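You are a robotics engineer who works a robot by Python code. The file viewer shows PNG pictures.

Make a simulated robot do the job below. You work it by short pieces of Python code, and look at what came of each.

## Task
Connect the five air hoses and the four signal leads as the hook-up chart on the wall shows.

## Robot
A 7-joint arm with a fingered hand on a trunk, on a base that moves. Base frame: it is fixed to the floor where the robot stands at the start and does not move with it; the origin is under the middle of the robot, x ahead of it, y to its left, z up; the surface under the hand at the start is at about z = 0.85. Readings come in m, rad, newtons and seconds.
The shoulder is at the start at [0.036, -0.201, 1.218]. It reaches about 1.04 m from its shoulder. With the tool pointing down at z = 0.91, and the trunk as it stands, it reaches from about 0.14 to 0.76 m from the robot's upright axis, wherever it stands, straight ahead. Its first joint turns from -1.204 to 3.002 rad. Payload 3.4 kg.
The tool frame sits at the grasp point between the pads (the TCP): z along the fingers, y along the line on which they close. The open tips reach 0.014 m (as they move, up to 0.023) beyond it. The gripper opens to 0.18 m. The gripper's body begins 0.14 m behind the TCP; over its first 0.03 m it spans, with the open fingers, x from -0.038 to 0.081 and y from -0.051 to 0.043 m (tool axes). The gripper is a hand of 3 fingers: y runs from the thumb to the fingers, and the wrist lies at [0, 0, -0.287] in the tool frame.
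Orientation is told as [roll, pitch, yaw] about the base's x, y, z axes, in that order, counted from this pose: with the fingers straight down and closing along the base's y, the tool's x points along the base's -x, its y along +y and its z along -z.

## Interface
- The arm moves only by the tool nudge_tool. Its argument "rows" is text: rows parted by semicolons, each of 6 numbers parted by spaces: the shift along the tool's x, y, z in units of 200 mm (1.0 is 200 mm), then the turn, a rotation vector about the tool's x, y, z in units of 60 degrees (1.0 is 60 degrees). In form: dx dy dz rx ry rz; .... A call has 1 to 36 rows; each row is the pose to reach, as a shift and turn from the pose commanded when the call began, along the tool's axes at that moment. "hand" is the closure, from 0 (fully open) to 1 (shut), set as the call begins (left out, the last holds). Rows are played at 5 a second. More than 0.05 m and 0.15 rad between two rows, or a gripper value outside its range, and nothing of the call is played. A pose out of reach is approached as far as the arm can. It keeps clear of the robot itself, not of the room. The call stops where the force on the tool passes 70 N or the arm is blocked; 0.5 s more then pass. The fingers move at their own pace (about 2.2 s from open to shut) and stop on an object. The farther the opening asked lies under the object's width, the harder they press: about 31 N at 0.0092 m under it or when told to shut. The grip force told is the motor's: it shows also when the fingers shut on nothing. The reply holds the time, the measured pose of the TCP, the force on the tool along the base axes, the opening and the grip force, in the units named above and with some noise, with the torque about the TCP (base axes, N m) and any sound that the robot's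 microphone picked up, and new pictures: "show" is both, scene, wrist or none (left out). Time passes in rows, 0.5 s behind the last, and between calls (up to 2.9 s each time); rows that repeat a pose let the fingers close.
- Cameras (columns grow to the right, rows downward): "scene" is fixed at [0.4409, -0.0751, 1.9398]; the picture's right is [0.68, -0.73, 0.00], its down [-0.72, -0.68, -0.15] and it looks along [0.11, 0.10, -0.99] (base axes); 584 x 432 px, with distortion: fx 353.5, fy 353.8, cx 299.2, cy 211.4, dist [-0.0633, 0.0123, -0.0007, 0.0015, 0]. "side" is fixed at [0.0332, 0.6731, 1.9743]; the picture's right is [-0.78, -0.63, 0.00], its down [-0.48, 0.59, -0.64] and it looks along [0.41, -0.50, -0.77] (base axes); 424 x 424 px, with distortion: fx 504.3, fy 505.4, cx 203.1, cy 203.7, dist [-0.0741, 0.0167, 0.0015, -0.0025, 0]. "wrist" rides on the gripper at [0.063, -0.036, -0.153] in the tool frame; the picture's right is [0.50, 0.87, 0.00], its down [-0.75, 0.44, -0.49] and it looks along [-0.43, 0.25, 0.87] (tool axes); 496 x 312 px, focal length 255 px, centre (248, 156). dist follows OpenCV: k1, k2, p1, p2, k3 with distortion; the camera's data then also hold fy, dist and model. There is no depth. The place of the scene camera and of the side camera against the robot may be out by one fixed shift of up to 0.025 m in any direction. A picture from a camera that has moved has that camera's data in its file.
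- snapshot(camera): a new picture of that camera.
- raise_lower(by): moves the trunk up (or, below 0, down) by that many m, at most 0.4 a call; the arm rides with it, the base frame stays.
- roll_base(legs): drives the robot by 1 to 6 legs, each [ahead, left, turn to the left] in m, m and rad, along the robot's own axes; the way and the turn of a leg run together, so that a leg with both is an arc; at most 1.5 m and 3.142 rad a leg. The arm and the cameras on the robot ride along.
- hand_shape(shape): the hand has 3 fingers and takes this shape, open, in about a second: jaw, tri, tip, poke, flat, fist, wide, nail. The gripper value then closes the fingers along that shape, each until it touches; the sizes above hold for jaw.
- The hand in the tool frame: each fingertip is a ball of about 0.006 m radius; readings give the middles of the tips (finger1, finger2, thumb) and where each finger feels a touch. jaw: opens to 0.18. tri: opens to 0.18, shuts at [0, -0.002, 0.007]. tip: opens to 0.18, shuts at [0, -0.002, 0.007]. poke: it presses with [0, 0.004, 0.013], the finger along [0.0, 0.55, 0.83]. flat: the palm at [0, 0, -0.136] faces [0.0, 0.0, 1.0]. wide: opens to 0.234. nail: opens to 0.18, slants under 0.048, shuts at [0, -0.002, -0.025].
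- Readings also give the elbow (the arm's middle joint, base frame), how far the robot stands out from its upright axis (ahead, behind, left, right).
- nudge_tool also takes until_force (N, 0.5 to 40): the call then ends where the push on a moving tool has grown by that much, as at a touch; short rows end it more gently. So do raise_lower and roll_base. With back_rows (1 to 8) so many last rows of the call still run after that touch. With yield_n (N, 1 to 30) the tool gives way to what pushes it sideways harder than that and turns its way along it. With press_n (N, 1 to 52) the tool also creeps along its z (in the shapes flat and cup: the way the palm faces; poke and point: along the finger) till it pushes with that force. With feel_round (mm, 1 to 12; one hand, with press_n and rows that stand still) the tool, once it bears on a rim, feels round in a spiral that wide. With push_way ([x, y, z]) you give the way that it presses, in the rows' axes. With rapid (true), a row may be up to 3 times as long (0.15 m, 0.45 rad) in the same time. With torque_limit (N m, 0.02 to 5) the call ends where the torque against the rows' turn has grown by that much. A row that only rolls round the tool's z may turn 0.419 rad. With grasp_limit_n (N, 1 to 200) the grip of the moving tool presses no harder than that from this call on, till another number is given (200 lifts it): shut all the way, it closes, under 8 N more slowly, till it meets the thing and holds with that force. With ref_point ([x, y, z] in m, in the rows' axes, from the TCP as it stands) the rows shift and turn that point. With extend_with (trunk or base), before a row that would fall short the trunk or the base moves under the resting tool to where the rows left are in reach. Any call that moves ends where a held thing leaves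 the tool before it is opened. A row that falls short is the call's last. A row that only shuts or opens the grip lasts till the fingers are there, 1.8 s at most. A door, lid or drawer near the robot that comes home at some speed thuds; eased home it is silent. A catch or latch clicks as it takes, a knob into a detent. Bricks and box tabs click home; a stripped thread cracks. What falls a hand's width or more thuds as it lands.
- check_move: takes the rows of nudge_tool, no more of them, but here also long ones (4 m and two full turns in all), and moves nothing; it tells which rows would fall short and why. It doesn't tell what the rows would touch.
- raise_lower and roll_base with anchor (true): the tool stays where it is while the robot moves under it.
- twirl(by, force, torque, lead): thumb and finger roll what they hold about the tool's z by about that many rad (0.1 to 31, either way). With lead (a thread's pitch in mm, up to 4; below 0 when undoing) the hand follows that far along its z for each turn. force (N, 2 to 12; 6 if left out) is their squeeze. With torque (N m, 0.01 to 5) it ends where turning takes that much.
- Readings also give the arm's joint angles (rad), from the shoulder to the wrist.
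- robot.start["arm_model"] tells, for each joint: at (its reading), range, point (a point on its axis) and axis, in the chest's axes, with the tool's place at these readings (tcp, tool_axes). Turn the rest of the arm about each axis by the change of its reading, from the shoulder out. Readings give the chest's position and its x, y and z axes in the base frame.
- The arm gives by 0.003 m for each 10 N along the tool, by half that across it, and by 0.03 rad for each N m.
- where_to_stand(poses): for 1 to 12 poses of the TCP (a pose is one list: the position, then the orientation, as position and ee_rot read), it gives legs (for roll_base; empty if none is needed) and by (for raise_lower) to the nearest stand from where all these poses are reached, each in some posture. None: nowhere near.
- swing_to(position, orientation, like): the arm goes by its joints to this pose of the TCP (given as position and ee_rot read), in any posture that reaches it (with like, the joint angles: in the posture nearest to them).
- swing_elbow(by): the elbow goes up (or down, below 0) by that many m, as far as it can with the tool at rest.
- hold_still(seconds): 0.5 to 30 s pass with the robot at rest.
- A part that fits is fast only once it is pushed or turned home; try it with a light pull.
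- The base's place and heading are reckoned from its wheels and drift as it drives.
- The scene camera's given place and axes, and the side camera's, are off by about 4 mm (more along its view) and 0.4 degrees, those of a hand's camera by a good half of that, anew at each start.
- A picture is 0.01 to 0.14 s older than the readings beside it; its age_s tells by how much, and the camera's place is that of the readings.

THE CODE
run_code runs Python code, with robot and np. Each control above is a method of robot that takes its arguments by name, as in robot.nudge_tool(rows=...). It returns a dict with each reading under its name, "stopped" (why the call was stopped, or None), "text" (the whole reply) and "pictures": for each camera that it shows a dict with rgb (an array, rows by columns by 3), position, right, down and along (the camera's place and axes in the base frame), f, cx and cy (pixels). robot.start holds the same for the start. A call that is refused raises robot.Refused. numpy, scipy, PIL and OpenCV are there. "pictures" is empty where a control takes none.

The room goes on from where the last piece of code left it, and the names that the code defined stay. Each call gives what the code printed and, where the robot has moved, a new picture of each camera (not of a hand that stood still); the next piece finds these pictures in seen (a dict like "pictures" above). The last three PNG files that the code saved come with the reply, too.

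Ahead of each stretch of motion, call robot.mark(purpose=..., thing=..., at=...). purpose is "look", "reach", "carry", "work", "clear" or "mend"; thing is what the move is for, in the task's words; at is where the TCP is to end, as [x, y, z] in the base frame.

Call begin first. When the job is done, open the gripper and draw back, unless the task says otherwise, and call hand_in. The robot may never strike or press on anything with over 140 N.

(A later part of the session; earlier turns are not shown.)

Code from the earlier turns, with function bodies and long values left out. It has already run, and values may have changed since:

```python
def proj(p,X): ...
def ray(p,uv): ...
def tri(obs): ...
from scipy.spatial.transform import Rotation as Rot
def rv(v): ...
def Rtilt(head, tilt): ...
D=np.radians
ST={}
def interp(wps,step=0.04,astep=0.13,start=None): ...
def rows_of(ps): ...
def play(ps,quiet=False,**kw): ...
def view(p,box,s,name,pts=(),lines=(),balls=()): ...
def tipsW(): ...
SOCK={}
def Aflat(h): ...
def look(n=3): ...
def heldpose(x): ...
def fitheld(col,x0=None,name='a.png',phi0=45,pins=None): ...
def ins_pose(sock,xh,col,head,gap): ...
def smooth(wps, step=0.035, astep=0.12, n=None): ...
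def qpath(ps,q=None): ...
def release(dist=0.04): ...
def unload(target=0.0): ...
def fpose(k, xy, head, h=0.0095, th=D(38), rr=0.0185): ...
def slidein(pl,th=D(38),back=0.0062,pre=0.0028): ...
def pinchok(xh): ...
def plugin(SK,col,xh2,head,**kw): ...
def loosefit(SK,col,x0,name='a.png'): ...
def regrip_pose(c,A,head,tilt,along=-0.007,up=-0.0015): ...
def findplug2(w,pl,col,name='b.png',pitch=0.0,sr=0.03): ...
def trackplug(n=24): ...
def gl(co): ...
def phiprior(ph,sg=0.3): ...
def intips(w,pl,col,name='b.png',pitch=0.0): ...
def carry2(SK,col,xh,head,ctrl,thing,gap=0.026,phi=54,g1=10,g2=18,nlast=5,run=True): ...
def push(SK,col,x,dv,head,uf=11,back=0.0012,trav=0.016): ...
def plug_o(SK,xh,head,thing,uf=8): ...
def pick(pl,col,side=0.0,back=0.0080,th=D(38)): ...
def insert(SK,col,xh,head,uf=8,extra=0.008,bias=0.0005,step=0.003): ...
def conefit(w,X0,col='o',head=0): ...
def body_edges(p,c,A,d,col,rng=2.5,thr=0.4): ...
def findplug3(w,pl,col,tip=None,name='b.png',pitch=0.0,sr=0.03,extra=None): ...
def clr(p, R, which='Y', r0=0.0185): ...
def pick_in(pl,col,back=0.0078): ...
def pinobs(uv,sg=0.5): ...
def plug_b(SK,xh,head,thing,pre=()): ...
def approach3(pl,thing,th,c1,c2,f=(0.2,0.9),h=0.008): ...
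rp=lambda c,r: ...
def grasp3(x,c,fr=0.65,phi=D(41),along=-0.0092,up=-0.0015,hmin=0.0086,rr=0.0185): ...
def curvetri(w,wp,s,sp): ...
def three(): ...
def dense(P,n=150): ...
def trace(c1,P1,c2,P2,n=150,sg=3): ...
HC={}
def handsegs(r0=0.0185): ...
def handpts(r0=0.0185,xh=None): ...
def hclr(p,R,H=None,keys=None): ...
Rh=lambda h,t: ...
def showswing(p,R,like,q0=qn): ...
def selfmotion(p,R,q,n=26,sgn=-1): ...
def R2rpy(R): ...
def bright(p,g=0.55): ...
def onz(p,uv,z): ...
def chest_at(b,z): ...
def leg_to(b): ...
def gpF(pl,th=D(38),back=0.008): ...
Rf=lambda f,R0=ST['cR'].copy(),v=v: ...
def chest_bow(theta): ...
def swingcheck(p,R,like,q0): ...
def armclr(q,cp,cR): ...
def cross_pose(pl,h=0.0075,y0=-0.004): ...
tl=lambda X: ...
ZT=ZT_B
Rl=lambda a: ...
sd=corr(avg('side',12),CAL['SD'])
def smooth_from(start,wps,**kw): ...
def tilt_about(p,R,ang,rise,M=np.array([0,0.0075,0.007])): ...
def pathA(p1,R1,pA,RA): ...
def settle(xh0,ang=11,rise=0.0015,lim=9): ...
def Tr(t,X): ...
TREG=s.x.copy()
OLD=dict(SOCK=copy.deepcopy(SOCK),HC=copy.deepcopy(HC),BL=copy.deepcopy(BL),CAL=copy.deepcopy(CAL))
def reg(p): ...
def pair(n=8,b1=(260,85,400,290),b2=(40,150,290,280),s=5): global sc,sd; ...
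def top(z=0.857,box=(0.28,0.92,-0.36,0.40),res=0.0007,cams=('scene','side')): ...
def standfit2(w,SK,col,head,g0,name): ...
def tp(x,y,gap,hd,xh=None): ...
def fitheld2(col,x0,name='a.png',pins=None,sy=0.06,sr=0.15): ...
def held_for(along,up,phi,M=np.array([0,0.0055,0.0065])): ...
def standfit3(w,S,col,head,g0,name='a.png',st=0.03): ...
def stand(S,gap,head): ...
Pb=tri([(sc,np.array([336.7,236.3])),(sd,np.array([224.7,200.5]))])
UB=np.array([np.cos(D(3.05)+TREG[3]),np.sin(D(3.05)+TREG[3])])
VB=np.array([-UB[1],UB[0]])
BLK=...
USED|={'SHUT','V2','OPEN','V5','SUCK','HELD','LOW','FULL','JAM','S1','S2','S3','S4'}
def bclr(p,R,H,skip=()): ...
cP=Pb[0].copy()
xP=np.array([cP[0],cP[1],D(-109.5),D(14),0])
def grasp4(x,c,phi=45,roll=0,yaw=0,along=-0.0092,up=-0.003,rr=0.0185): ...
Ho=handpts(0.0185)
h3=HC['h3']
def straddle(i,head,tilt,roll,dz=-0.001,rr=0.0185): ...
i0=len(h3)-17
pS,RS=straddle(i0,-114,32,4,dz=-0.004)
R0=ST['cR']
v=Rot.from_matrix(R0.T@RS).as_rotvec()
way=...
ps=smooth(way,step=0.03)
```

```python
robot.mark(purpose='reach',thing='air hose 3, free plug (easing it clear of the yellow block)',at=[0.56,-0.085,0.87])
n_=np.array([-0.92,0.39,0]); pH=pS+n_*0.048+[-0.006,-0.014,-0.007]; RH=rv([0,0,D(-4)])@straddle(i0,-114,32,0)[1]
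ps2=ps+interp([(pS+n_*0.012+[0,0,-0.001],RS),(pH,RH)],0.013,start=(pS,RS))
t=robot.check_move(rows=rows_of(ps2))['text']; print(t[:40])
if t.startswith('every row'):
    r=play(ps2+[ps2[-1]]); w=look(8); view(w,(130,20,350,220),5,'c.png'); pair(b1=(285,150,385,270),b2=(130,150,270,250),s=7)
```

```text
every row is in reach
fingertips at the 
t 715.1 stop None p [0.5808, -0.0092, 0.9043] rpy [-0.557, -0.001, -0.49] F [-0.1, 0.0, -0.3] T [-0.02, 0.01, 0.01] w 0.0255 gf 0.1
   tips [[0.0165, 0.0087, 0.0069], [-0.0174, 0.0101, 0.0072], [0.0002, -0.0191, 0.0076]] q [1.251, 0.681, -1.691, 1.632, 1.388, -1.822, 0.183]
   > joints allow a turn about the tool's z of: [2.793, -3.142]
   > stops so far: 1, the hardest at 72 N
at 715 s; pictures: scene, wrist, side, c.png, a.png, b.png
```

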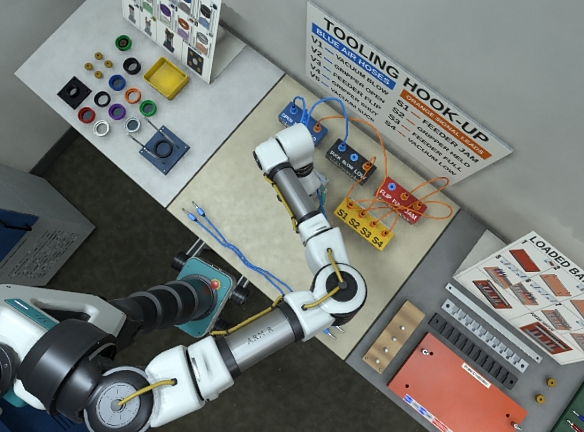

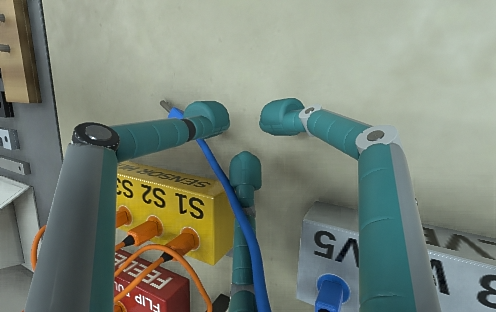

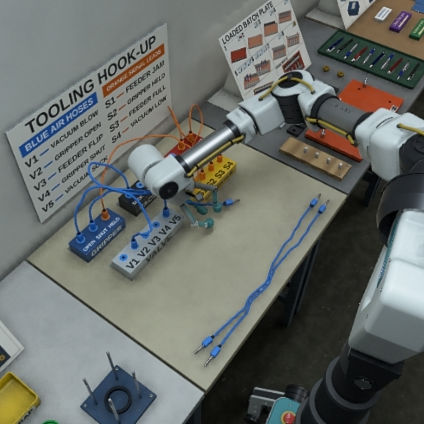

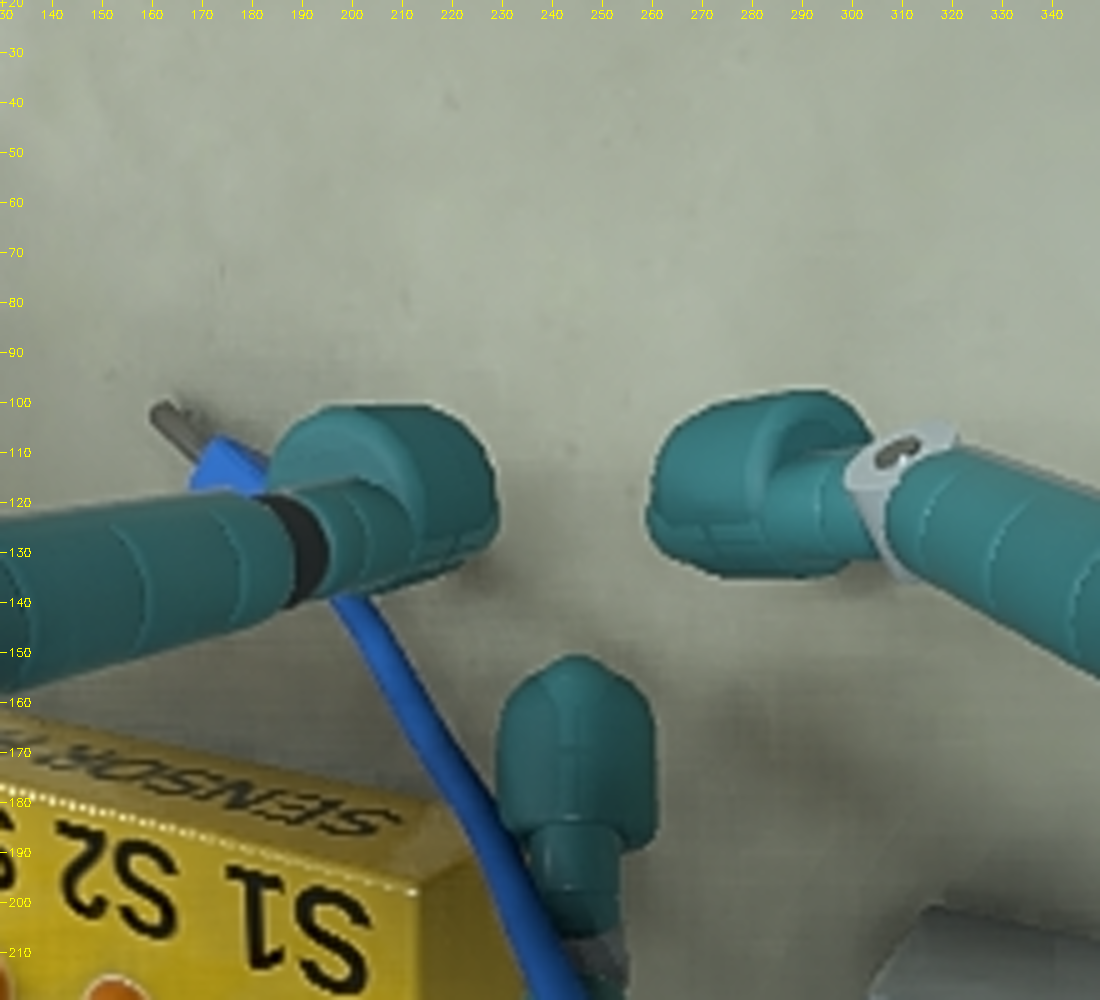

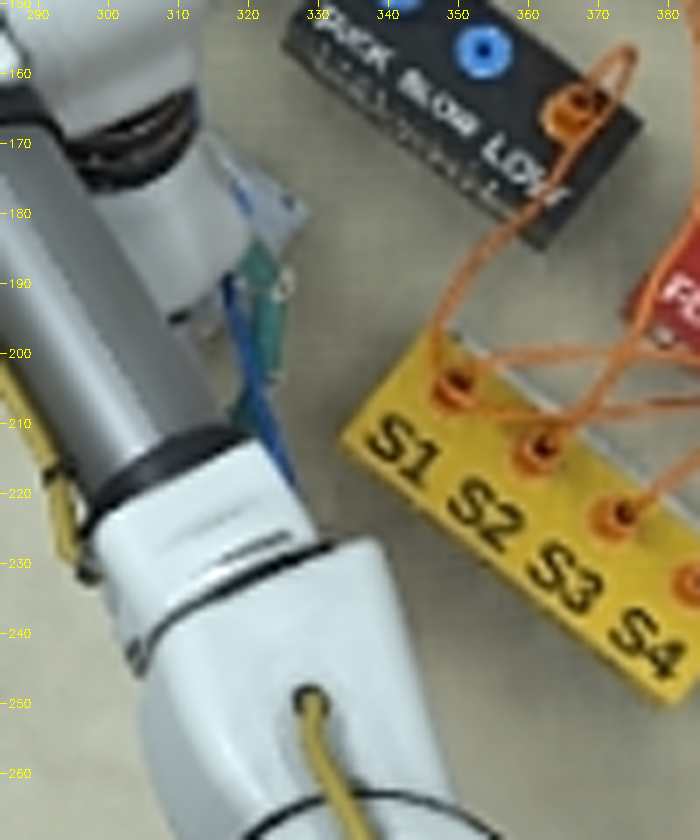

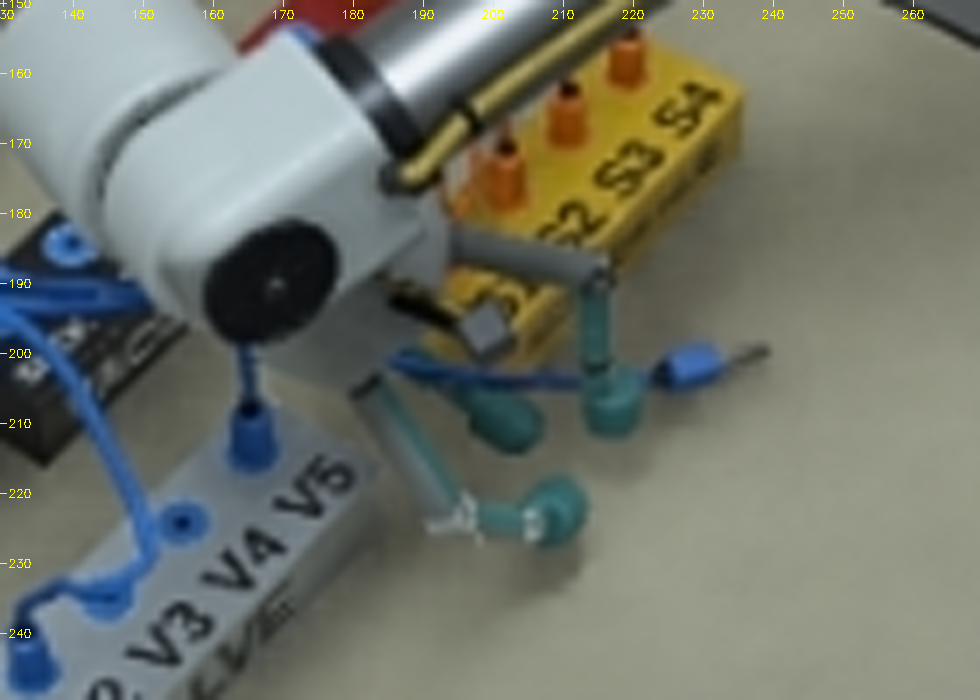

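```python
Pt=tri([(w,np.array([162.3,102.7])),(sd,np.array([238.3,200.0]))]); Pf=tri([(w,np.array([172.5,112])),(sd,np.array([232.3,201.2]))]); print(Pt,Pf)
hp=[(200,142),(212,163),(226,185),(240,213),(252,245),(260,280),(264,305)]
sp=[(186,201),(192,202.5),(200,203.5),(212,203.8),(222,203.3)]
def curvetri2(w,wp,s,sp,L0=0.05,L1=0.26):
    sp=np.array(sp,float); S=np.concatenate([np.linspace(a,b,30) for a,b in zip(sp,sp[1:])]); out=[]
    for uv in wp:
        d=ray(w,np.array(uv,float)); L=np.linspace(L0,L1,841); X=w['position']+L[:,None]*d; q=proj(s,X)
        dd=np.linalg.norm(q[:,None]-S[None],axis=2).min(1); i=dd.argmin(); out.append((X[i],dd[i]))
    return out
for X,e in curvetri2(w,hp,sd,sp,0.1): print(X.round(4),round(e,2),'tool',((X-ST['p'])@ST['R']).round(4))
print([t.round(4) for t in tipsW()])
```

```text
(array([ 0.56779738, -0.13272294,  0.85683624]), [array([ 0.38083274, -0.18601399]), array([-0.01566012, -0.16488468])]) (array([ 0.57461383, -0.11258254,  0.86380145]), [array([ 0.0513009 , -0.02765454]), array([-0.01481839, -0.0373414 ])])
[ 0.5909 -0.0581  0.8899] 0.01 tool [-0.0343 -0.023   0.0341]
[ 0.6061 -0.0455  0.8894] 0.07 tool [-0.0417 -0.0072  0.0248]
[ 0.6099 -0.0163  0.9138] 0.13 tool [-0.0313  0.0031 -0.0104]
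[0.6183 0.0036 0.9283] 0.02 tool [-0.0293  0.0137 -0.0342]
[0.6271 0.0192 0.9411] 0.03 tool [-0.0298  0.022  -0.0545]
[0.6152 0.0386 0.9756] 1.47 tool [-0.0102  0.0136 -0.0899]
[0.6149 0.0448 0.9857] 3.03 tool [-0.007   0.0127 -0.1013]
[array([0.5656, 0.0022, 0.8961]), array([ 0.596 , -0.0128,  0.8951]), array([ 0.5687, -0.0265,  0.9103])]
at 715 s; pictures: none, as the robot has not moved
```

```python
a_=(Pt[0]-Pf[0]); a_/=np.linalg.norm(a_); cP=Pf[0]-a_*0.013; print(cP,np.degrees(np.arctan2(a_[1],a_[0])),np.degrees(np.arcsin(-a_[2])))
cP=np.array([0.579,-0.1005,0.865]); xP=np.array([cP[0],cP[1],D(-109),D(16),0])
for rr in (0.0185,0.0165):
  Hq=handpts(rr)
  for phi in (42,50):
    for roll,yaw in ((0,0),(10,0),(0,6),(10,6)):
      p,R=grasp4(xP,cP,phi,roll,yaw,rr=rr); cl=hclr(p,R,H=Hq); print(rr,phi,roll,yaw,bclr(p,R,Hq),{k:v for k,v in cl.items() if v[0]<12 and k!='h3'})
view(w,(90,130,290,312),5,'a.png',lines=[(np.r_[BLK['Y'][0]+UB*a+VB*b,0.8895],np.r_[BLK['Y'][0]+UB*c_+VB*d_,0.8895]) for a,b,c_,d_ in ((-0.0495,0.094,-0.0495,-0.02),(-0.0495,0.094,0.02,0.094))])
```

```text
[ 0.57857434 -0.10088054  0.86784838] -108.69822866321677 18.13773169563101
0.0185 42 0 0 {'Y': (-2, 'f2m')} {}
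0.0185 42 10 0 {'Y': (4, 'f2m')} {}
0.0185 42 0 6 {'Y': (0, 'f2m')} {}
0.0185 42 10 6 {'Y': (6, 'f2m')} {}
0.0185 50 0 0 {'Y': (-7, 'f2m')} {}
0.0185 50 10 0 {'Y': (0, 'f2m')} {}
0.0185 50 0 6 {'Y': (-4, 'f2m')} {}
0.0185 50 10 6 {'Y': (2, 'f2m')} {}
0.0165 42 0 0 {'Y': (-1, 'f2m')} {}
0.0165 42 10 0 {'Y': (5, 'f2m')} {}
0.0165 42 0 6 {'Y': (1, 'f2m')} {}
0.0165 42 10 6 {'Y': (7, 'f2m')} {}
0.0165 50 0 0 {'Y': (-5, 'f2m')} {}
0.0165 50 10 0 {'Y': (1, 'f2m')} {}
0.0165 50 0 6 {'Y': (-3, 'f2m')} {}
0.0165 50 10 6 {'Y': (4, 'f2m')} {}
at 715 s; pictures: a.png
```

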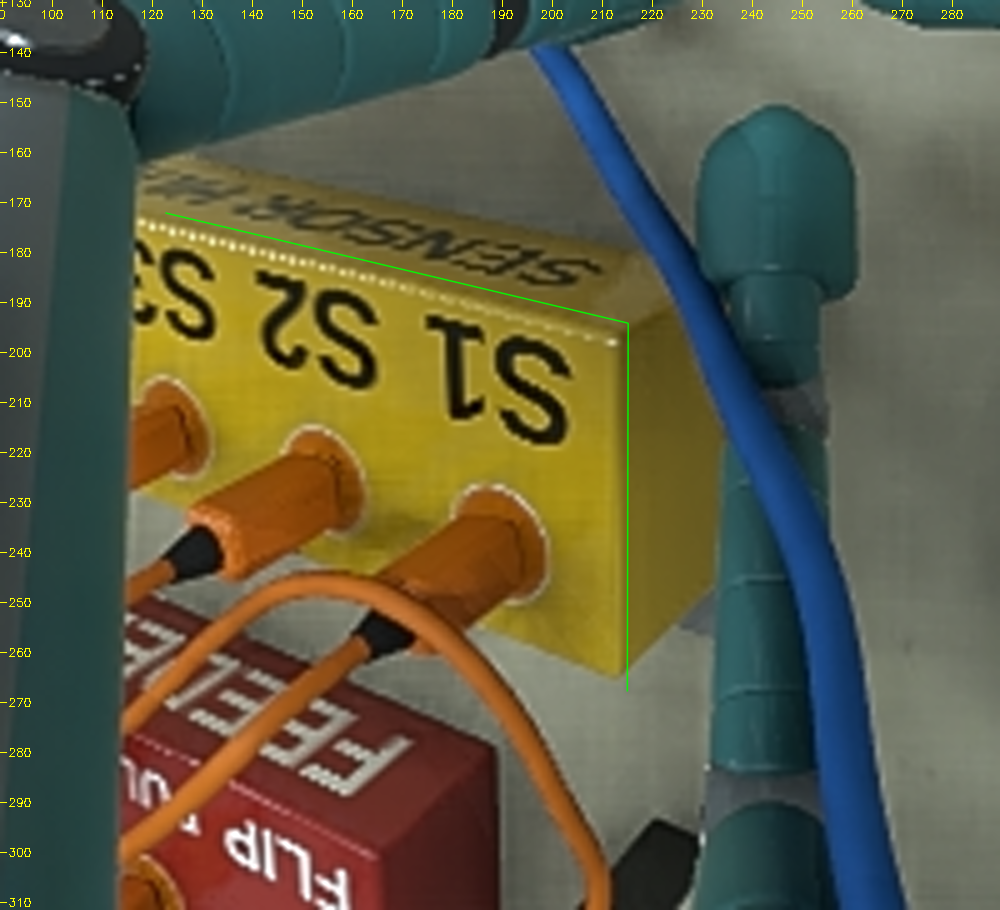

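```python
p0,Rr=ST['cp'].copy(),ST['cR'].copy()
robot.mark(purpose='mend',thing='air hose 3: take the hose between the fingertips to guide its plug clear of the yellow block',at=(p0+Rr@[-0.036,0,0]).tolist())
ps=[(p0+Rr@np.array(d),Rr) for d in ((-0.002,0.005,0),(-0.010,0.009,0),(-0.019,0.008,0),(-0.028,0.004,0),(-0.036,0.0,0),(-0.036,0.0,0))]
print([bclr(p,R,Ho) for p,R in ps])
r=play(ps); w=look(8); view(w,(130,20,350,260),4,'c.png'); pair(b1=(285,150,385,270),b2=(130,150,270,250),s=7)
```

```text
[{}, {}, {'Y': (17, 'f2b')}, {'Y': (9, 'f2b')}, {'Y': (3, 'f2b')}, {'Y': (3, 'f2b')}]
t 716.6 stop None p [0.6094, -0.0261, 0.9024] rpy [-0.557, 0.001, -0.49] F [0.2, 0.5, -0.9] T [0.04, -0.01, 0.0] w 0.0255 gf 0.1
   tips [[0.0165, 0.0087, 0.0069], [-0.0174, 0.0101, 0.0072], [0.0002, -0.0191, 0.0076]] q [1.257, 0.668, -1.688, 1.517, 1.37, -1.81, 0.08]
   > joints allow a turn about the tool's z of: [2.967, -2.967]
   > stops so far: 1, the hardest at 72 N
at 717 s; pictures: scene, wrist, side, c.png, a.png, b.png
```

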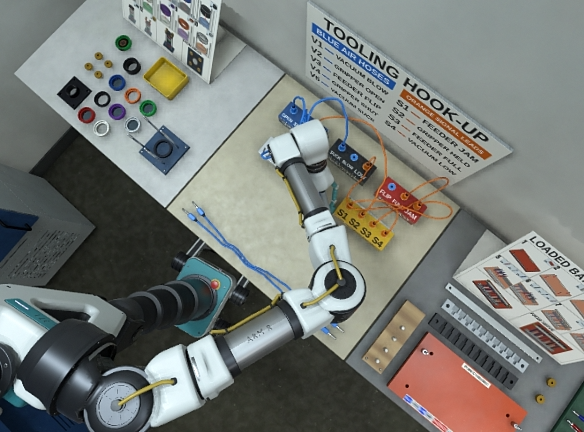

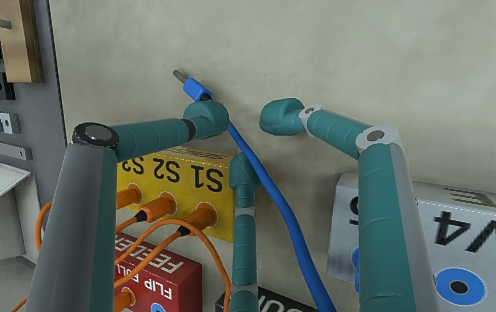

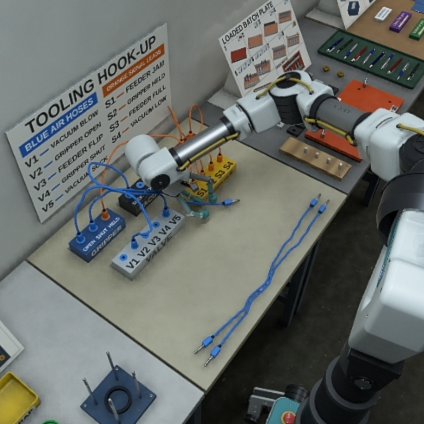

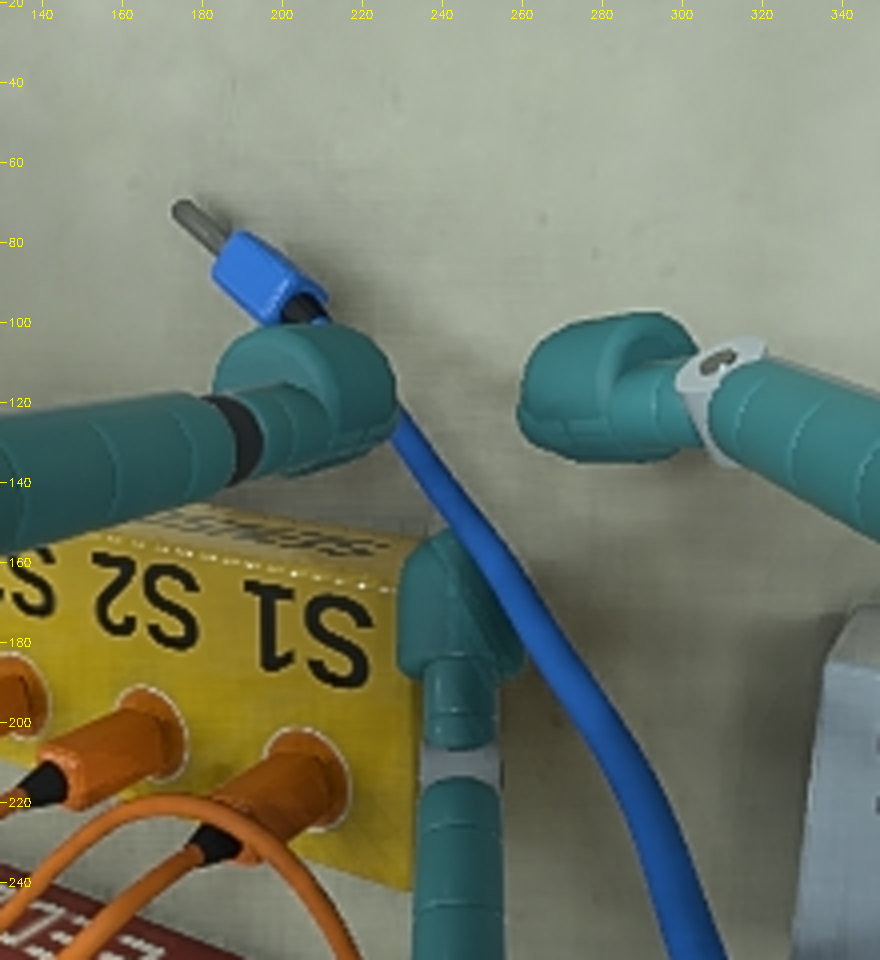

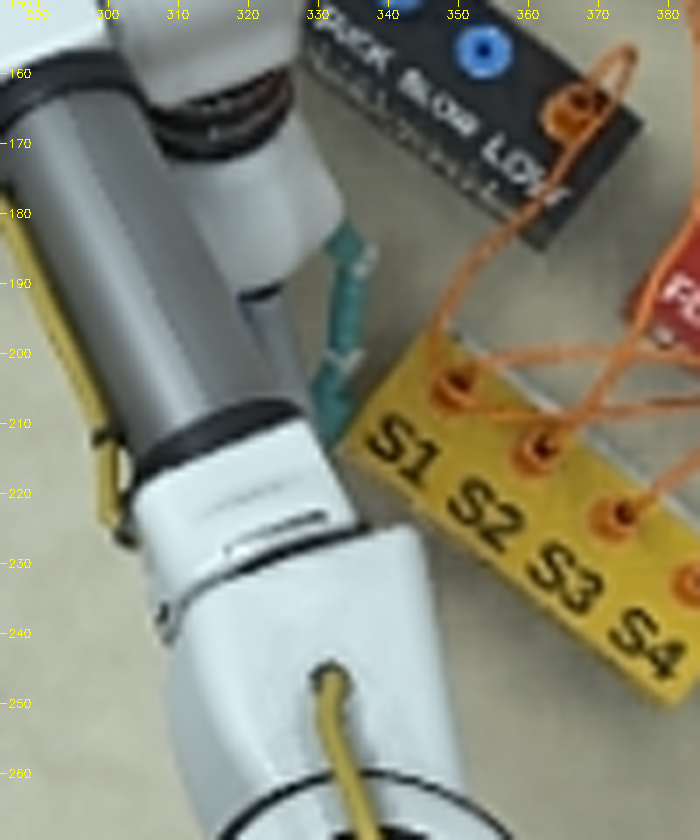

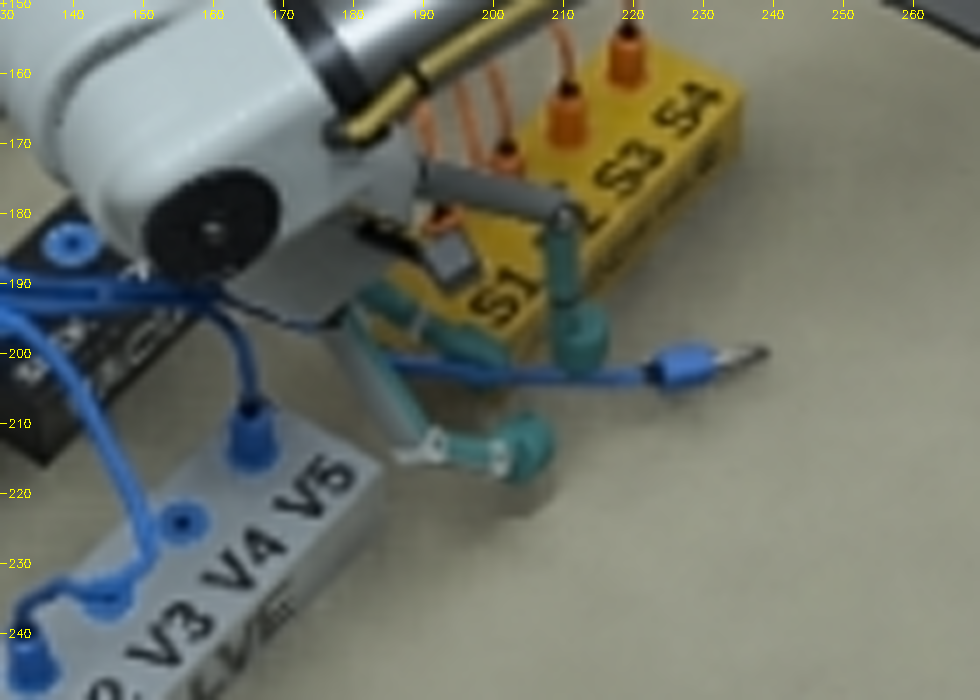

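```python
hp=[(230,124),(238,137),(248,153),(262,176),(280,202)]; sp=[(183,201.5),(192,202.3),(200,203.3),(212,203.6),(222,203.3)]
for X,e in curvetri2(w,hp,sd,sp,0.1): print(X.round(4),round(e,2),'tool',((X-ST['p'])@ST['R']).round(4))
x,c,A=findplug3(w,np.array([0.579,-0.1,D(-109)]),'b',tip=np.array([175.3,72.3]),pitch=D(15),sr=0.2)
```

```text
[ 0.6032 -0.049   0.8885] 0.09 tool [-0.0048 -0.0104  0.0254]
[ 0.6107 -0.0386  0.8934] 0.14 tool [-0.0065 -0.0023  0.0146]
[ 0.6199 -0.028   0.8963] 0.11 tool [-0.0096  0.0078  0.0048]
[ 0.6303 -0.0115  0.9061] 0.13 tool [-0.011   0.0192 -0.0137]
[0.6377 0.0073 0.9203] 0.05 tool [-0.0087  0.0287 -0.0364]
plug [ 0.5833 -0.0993  0.8656] deg [-112.    17.5   17.5] n 119 rms 0.33
at 717 s; pictures: b.png
```

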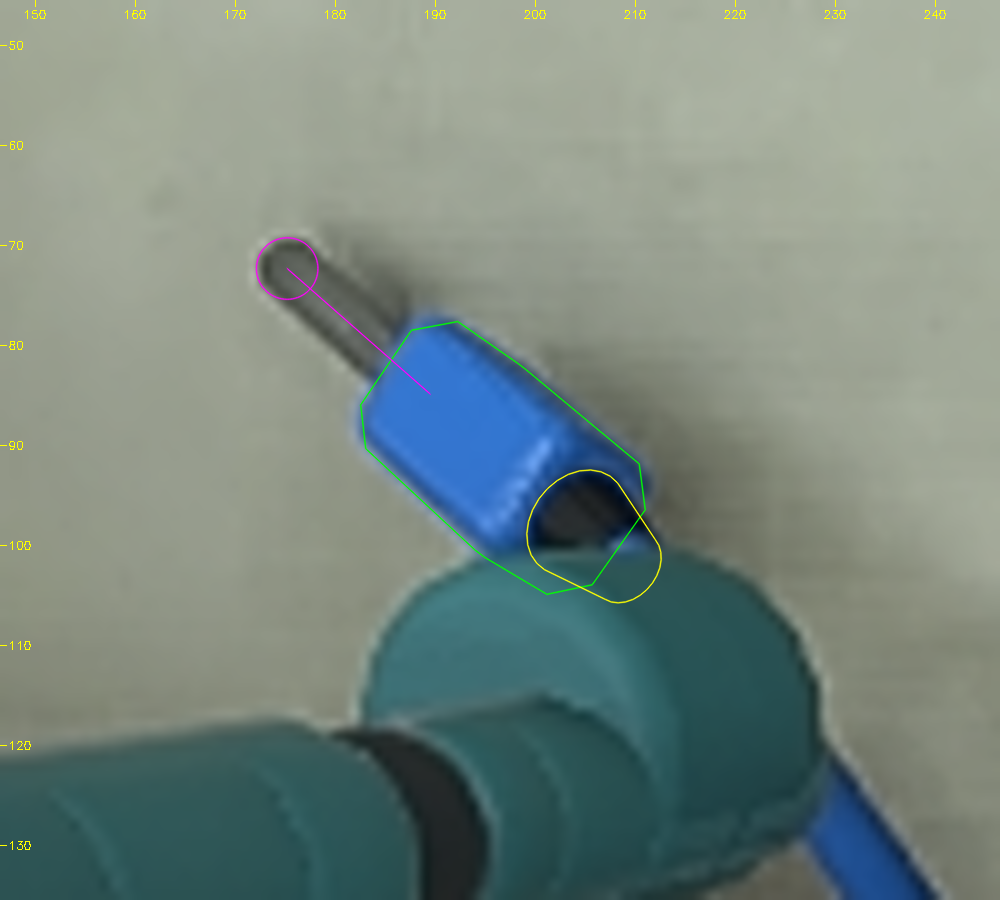

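```python
for rr in (0.0185,0.017):
  Hq=handpts(rr)
  for phi in (42,46,50):
    for roll,yaw in ((0,0),(-3,0),(0,4)):
      p,R=grasp4(x,c,phi,roll,yaw,up=-0.002,rr=rr); hs=[round(float((p+R@np.array([s*rr*0.866,rr/2,0.007]))[2]-ZT)*1e3,1) for s in (1,-1)]
      low=(p+Hq[0][:,:3]@R.T)[:,2]-Hq[0][:,3]-ZT; j=np.array([l[-1] in 'mp' or l=='cam' for l in Hq[1]])
      print(rr,phi,roll,yaw,bclr(p,R,Hq),hs,round(low[j].min()*1e3,1))
p,R=grasp4(x,c,46,0,0,up=-0.002); print(p,robot.check_move(rows=rows_of([(p,R)]))['text'][:80])
for pp,RR_ in interp([(p,R)],0.01): print(pp.round(3),bclr(pp,RR_,Ho))
```

```text
0.0185 42 0 0 {'Y': (5, 'f2m')} [11.4, 20.6] 15.6
0.0185 42 -3 0 {'Y': (3, 'f2m')} [12.2, 19.8] 17.5
0.0185 42 0 4 {'Y': (5, 'f2m')} [11.1, 20.9] 14.3
0.0185 46 0 0 {'Y': (3, 'f2m')} [11.4, 20.6] 14.1
0.0185 46 -3 0 {'Y': (2, 'f2m')} [12.2, 19.8] 16.0
0.0185 46 0 4 {'Y': (4, 'f2m')} [11.1, 20.9] 12.8
0.0185 50 0 0 {'Y': (2, 'f2m')} [11.4, 20.6] 12.6
0.0185 50 -3 0 {'Y': (0, 'f2m')} [12.2, 19.8] 14.4
0.0185 50 0 4 {'Y': (3, 'f2m')} [11.1, 20.9] 11.2
0.017 42 0 0 {'Y': (6, 'f2m')} [11.8, 20.2] 15.9
0.017 42 -3 0 {'Y': (4, 'f2m')} [12.5, 19.5] 17.8
0.017 42 0 4 {'Y': (6, 'f2m')} [11.5, 20.5] 14.7
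0.017 46 0 0 {'Y': (4, 'f2m')} [11.8, 20.2] 14.5
0.017 46 -3 0 {'Y': (2, 'f2m')} [12.5, 19.5] 16.3
0.017 46 0 4 {'Y': (5, 'f2m')} [11.5, 20.5] 13.2
0.017 50 0 0 {'Y': (2, 'f2m')} [11.8, 20.2] 12.9
0.017 50 -3 0 {'Y': (0, 'f2m')} [12.5, 19.5] 14.7
0.017 50 0 4 {'Y': (3, 'f2m')} [11.5, 20.5] 11.6
[ 0.58256525 -0.09398888  0.87667674] every row is in reach
fingertips at the last pose, as now bent (base frame): [[0
[ 0.606 -0.035  0.901] {'Y': (-7, 'f2b')}
[ 0.603 -0.044  0.898] {'Y': (-6, 'f2b')}
[ 0.599 -0.052  0.894] {'Y': (-9, 'f2b')}
[ 0.596 -0.061  0.891] {'Y': (-7, 'f2b')}
[ 0.593 -0.069  0.887] {'Y': (-3, 'f2b')}
[ 0.589 -0.077  0.884] {'Y': (0, 'f2d')}
[ 0.586 -0.086  0.88 ] {'Y': (1, 'f2m')}
[ 0.583 -0.094  0.877] {'Y': (3, 'f2m')}
at 717 s; pictures: scene, wrist, side
```

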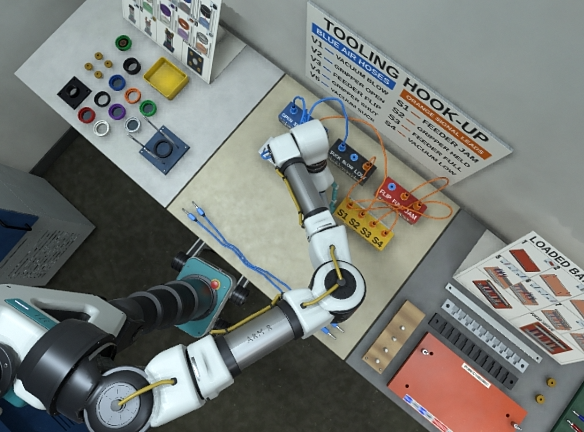

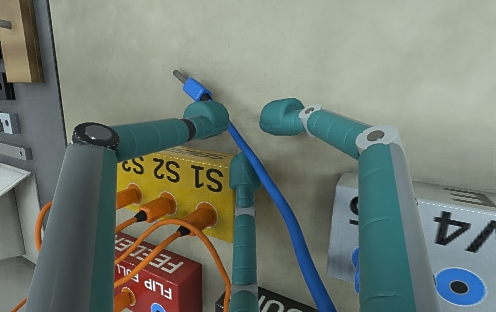

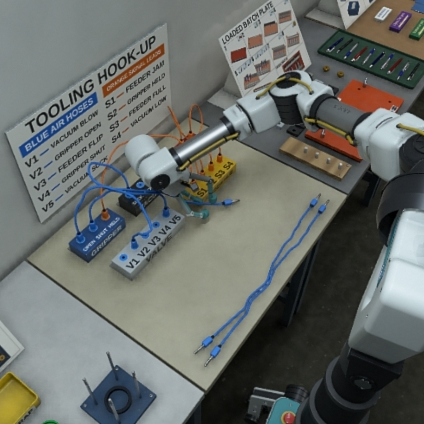

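```python
xP,cP,AP=x.copy(),c.copy(),A.copy()
gp,gR=grasp4(xP,cP,47,0,2,along=-0.0095,up=-0.003); print(bclr(gp,gR,Ho))
p0,R0=ST['cp'].copy(),ST['cR'].copy(); v=Rot.from_matrix(R0.T@gR).as_rotvec()
ps=smooth([(p0+[-0.004,-0.008,0.014],R0@rv(v*0.5)),(gp+AP[:,2]*0.028-AP[:,0]*0.012,gR),(gp+AP[:,2]*0.008-AP[:,0]*0.002,gR)],step=0.016)+[(gp+AP[:,2]*0.003,gR),(gp,gR),(gp,gR)]
print([bclr(p,R,Ho).get('Y',(99,))[0] for p,R in ps])
robot.mark(purpose='reach',thing='air hose 3, free plug',at=gp.tolist())
r=play(ps); w=look(6); view(w,(180,70,300,180),9,'c.png')
x,c,A=findplug3(w,xP[:3],'b',pitch=xP[3],sr=0.3); print(((np.array(tipsW())-c)@A*1e3).round(1).tolist(),((np.array(tipsW())-cP)@AP*1e3).round(1).tolist())
```

```text
{'Y': (3, 'f2m')}
[1, 4, 8, 10, 11, 11, 8, 5, 3, 3]
t 718.8 stop None p [0.5842, -0.0944, 0.8754] rpy [-0.512, -0.303, -0.441] F [0.4, 0.2, -0.1] T [0.02, 0.02, 0.01] w 0.0255 gf 0.1
   tips [[0.0165, 0.0087, 0.0069], [-0.0174, 0.0101, 0.0072], [0.0002, -0.0191, 0.0076]] q [1.187, 0.866, -1.819, 1.859, 1.007, -1.719, 0.349]
   > joints allow a turn about the tool's z of: [2.967, -3.491]
   > stops so far: 1, the hardest at 72 N
plug [ 0.5835 -0.0997  0.8653] deg [-111.4   17.    20.1] n 161 rms 0.17
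[[-9.0, -16.0, -0.3], [-10.6, 17.8, -2.9], [10.2, 1.7, 18.7]] [[-8.5, -15.8, -1.3], [-10.5, 18.1, -2.5], [10.4, 1.2, 18.5]]
at 719 s; pictures: scene, wrist, side, c.png, b.png
```

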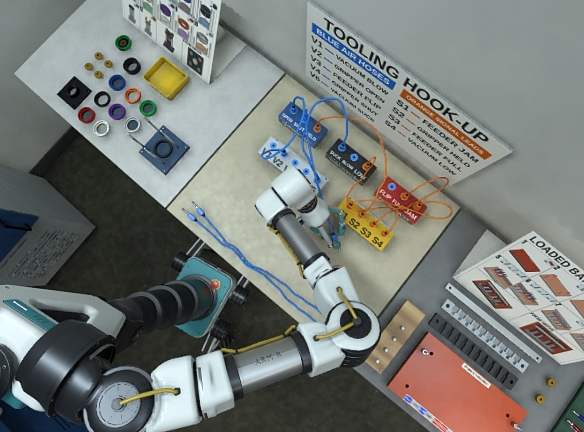

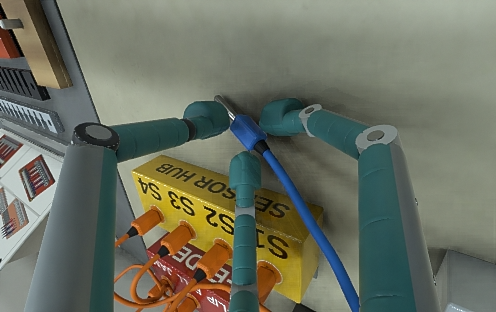

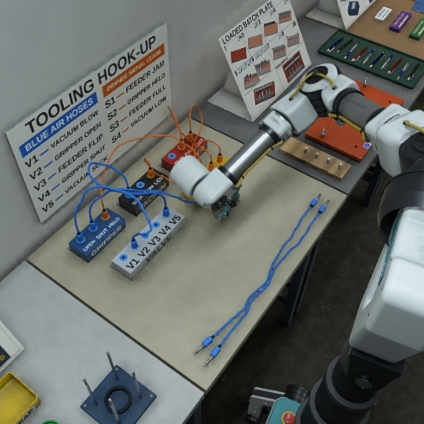

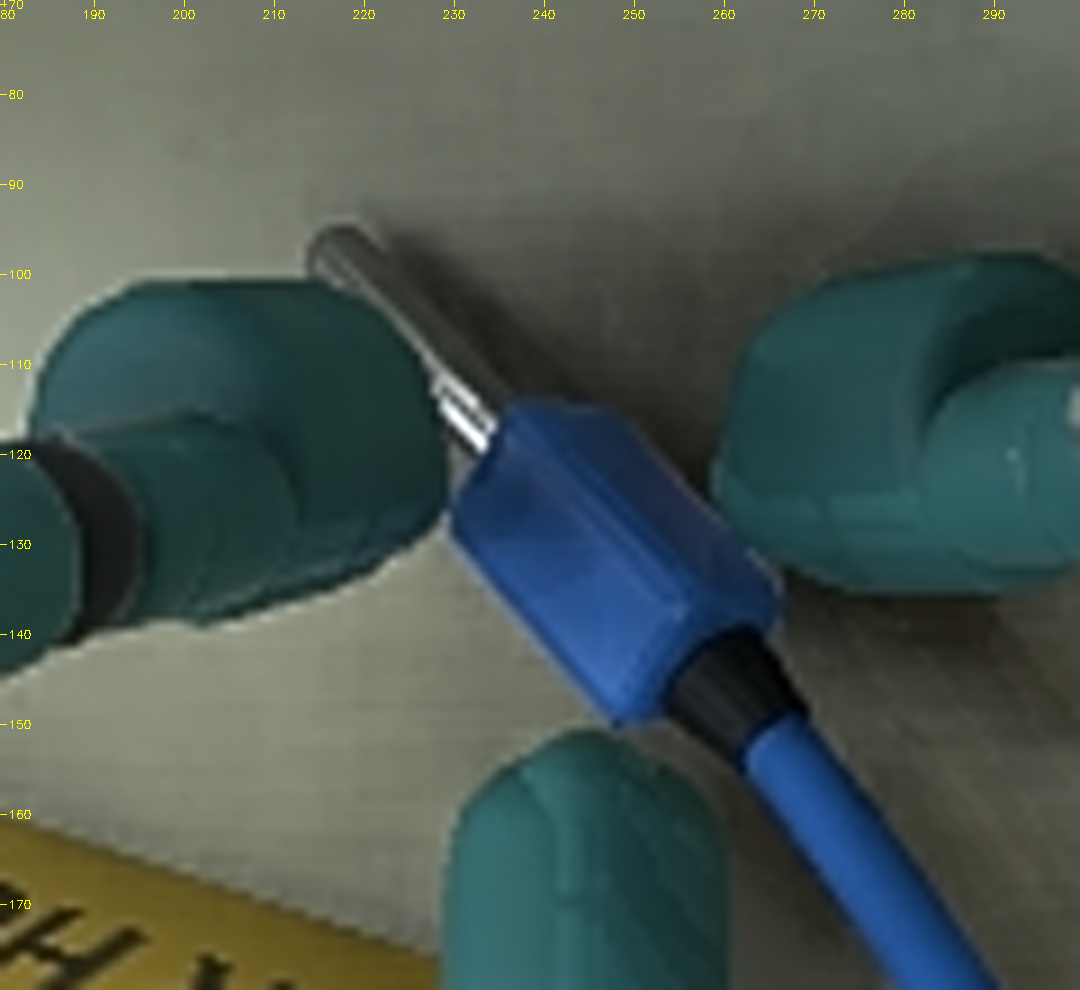

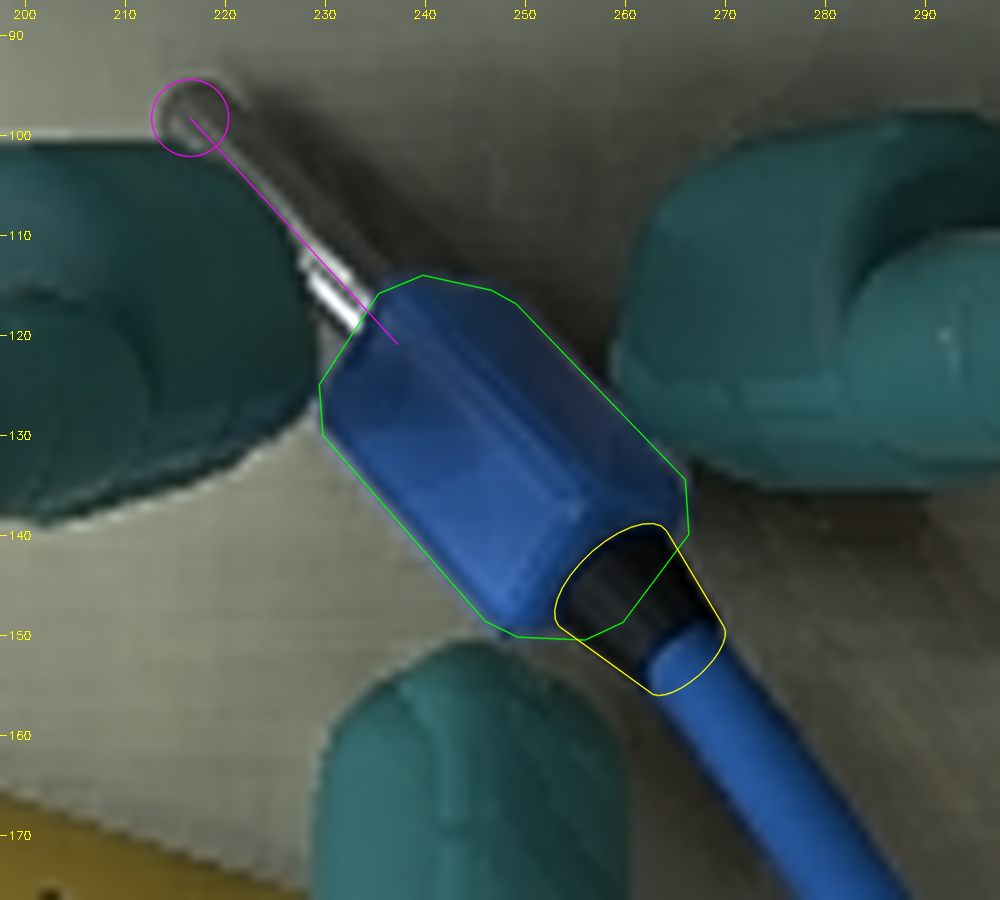

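```python
XT2=held_for(-0.006,0.0015,54); H=handpts(0.0125,XT2)
for hd_ in range(-60,76,15):
    o=[]
    for gap in (0.012,-0.03):
        p,R=ins_pose(SOCK['V4'],XT2,'b',D(hd_),gap); cl=hclr(p,R,H=H); o.append(({k:v for k,v in cl.items() if v[0]<14 and k!='h3'},{k:v for k,v in bclr(p,R,H).items() if k!='V'}))
    print(hd_,o)
```

```text
-60 [({'h1': (-5, 'f1p'), 'h2': (0, 'f1p')}, {}), ({'h1': (-15, 'palm')}, {})]
-45 [({'h1': (-6, 'f1p'), 'h2': (9, 'f1p')}, {}), ({'h1': (-22, 'palm')}, {})]
-30 [({'h1': (-9, 'f1p'), 'h2': (4, 'f2b')}, {}), ({'h1': (-6, 'f1p')}, {'V5': (10, 'f2b')})]
-15 [({'h1': (-1, 'f1p'), 'h2': (-1, 'f2b')}, {}), ({'h1': (11, 'f1p'), 'h2': (8, 'f2m')}, {'V5': (5, 'f2b')})]
0 [({'h1': (8, 'f1p'), 'h2': (-7, 'f2m')}, {}), ({'h2': (-1, 'f2m')}, {'V5': (2, 'f2b')})]
15 [({'h2': (-4, 'f2m')}, {}), ({'h2': (-8, 'f2m')}, {'V5': (2, 'f2b')})]
30 [({'h2': (3, 'f2m')}, {}), ({'h2': (0, 'f2m')}, {'V5': (6, 'f2b')})]
45 [({'h2': (11, 'f2m')}, {}), ({'h2': (10, 'f2m')}, {'V5': (11, 'f2b')})]
60 [({'h2': (7, 'thb')}, {'V5': (13, 'thb')}), ({}, {'V5': (6, 'thb')})]
75 [({'h2': (0, 'thb')}, {'V5': (8, 'thb')}), ({}, {'V5': (-2, 'thb')})]
at 719 s; pictures: none, as the robot has not moved
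```

```python
HEAD=D(-10)
def pathV4(p1,R1,xh):
    pE,RE=ins_pose(SOCK['V4']+[0.001,0.0018,0],xh,'b',HEAD,0.013); v=Rot.from_matrix(R1.T@RE).as_rotvec()
    return smooth_from((p1,R1),[(p1+[-0.02,0.005,0.05],R1@rv(v*0.1)),(np.array([0.55,-0.02,0.985]),R1@rv(v*0.55)),(np.array([0.575,0.11,0.97]),R1@rv(v*0.97)),(pE+[-0.03,0.006,0.002],RE),(pE,RE)])
ps=pathV4(ST['cp'].copy(),ST['cR'].copy(),XT2)
for (p,R),(q,e,m,el) in zip(ps,qpath(ps)):
    cl=hclr(p,R,H=H); print(p.round(3),'hose dir',(-R@heldpose(XT2)[1][:,0]).round(2),{k:v_ for k,v_ in cl.items() if v_[0]<15 and k!='h3'},bclr(p,R,H),q.round(2),round(e,4))
```

```text
[ 0.578 -0.091  0.891] hose dir [0.29 0.85 0.43] {} {} [ 1.31  0.89 -1.94  1.92  1.06 -1.65  0.43] 0.0
[ 0.572 -0.081  0.909] hose dir [0.32 0.8  0.51] {} {} [ 1.37  0.93 -1.96  2.01  1.07 -1.63  0.55] 0.0
[ 0.569 -0.069  0.922] hose dir [0.34 0.75 0.57] {} {} [ 1.39  0.97 -1.95  2.07  1.06 -1.61  0.67] 0.0
[ 0.567 -0.056  0.932] hose dir [0.35 0.68 0.64] {} {} [ 1.39  0.99 -1.93  2.12  1.04 -1.59  0.78] 0.0
[ 0.566 -0.041  0.94 ] hose dir [0.35 0.62 0.7 ] {} {} [ 1.38  1.01 -1.9   2.17  1.01 -1.57  0.89] 0.0
[ 0.567 -0.026  0.947] hose dir [0.34 0.55 0.76] {} {} [ 1.37  1.02 -1.88  2.21  0.97 -1.56  1.01] 0.0
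[ 0.568 -0.011  0.953] hose dir [0.33 0.48 0.82] {} {} [ 1.35  1.03 -1.86  2.24  0.92 -1.55  1.13] 0.0
[0.571 0.006 0.958] hose dir [0.3  0.4  0.86] {} {} [ 1.33  1.02 -1.84  2.27  0.87 -1.54  1.26] 0.0
[0.574 0.023 0.961] hose dir [0.27 0.33 0.91] {} {} [ 1.3   1.01 -1.82  2.28  0.8  -1.53  1.38] 0.0
[0.58  0.04  0.963] hose dir [0.22 0.26 0.94] {} {} [ 1.27  0.99 -1.8   2.29  0.73 -1.53  1.51] 0.0
[0.588 0.059 0.964] hose dir [0.18 0.19 0.97] {} {} [ 1.24  0.96 -1.79  2.28  0.65 -1.54  1.63] 0.0
[0.598 0.077 0.964] hose dir [0.12 0.12 0.99] {} {} [ 1.21  0.92 -1.79  2.26  0.58 -1.54  1.75] 0.0
[0.616 0.096 0.961] hose dir [0.06 0.05 1.  ] {} {'V': (18, 'pin')} [ 1.18  0.87 -1.78  2.21  0.5  -1.54  1.86] 0.0
[0.646 0.109 0.955] hose dir [0.01 0.   1.  ] {'h1': (0, 'f1p'), 'h2': (9, 'f2b')} {'V': (13, 'pin')} [ 1.15  0.83 -1.75  2.12  0.45 -1.5   1.91] 0.0
[0.662 0.108 0.953] hose dir [ 0. -0.  1.] {'h1': (0, 'f1p'), 'h2': (-2, 'f2m')} {'V': (11, 'pin')} [ 1.15  0.82 -1.74  2.07  0.46 -1.47  1.88] 0.0
at 719 s; pictures: none, as the robot has not moved
```

```python
p0,Rr=ST['cp'].copy(),ST['cR'].copy(); t1=p0-A[:,2]*0.0013-A[:,1]*0.0006
r=play([(t1,Rr)]*3,hand=1.0,grasp_limit_n=8); look(4); xh0=fitheld('b',phi0=48)
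```

```text
t 720.0 stop None p [0.5841, -0.0937, 0.8734] rpy [-0.512, -0.303, -0.441] F [-0.5, 0.0, 1.0] T [-0.03, 0.04, 0.02] w 0.0144 gf 8.2
   tips [[0.0117, 0.0046, 0.0072], [-0.011, 0.0066, 0.0061], [0.0002, -0.0088, 0.0059]] q [1.185, 0.864, -1.819, 1.854, 1.005, -1.717, 0.347]
   > mean force: [-0.07, 0.28, 0.15]
   > touch: [[0.0069, 0.0049, 0.0062], [-0.0063, 0.0053, 0.0059], [0.0013, -0.0072, 0.0086]]
   > joints allow a turn about the tool's z of: [2.967, -3.491]
   > stops so far: 1, the hardest at 72 N
held: phi 52.1 yaw 0.1 roll 0.1 sd [1.4 0.4 0.9] tips in plug frame mm [[-4.0, -11.4, -0.6], [-6.1, 11.3, -1.5], [3.2, 0.2, 10.8]] n 46 25 rms 0.33
at 720 s; pictures: scene, wrist, side, a.png
```

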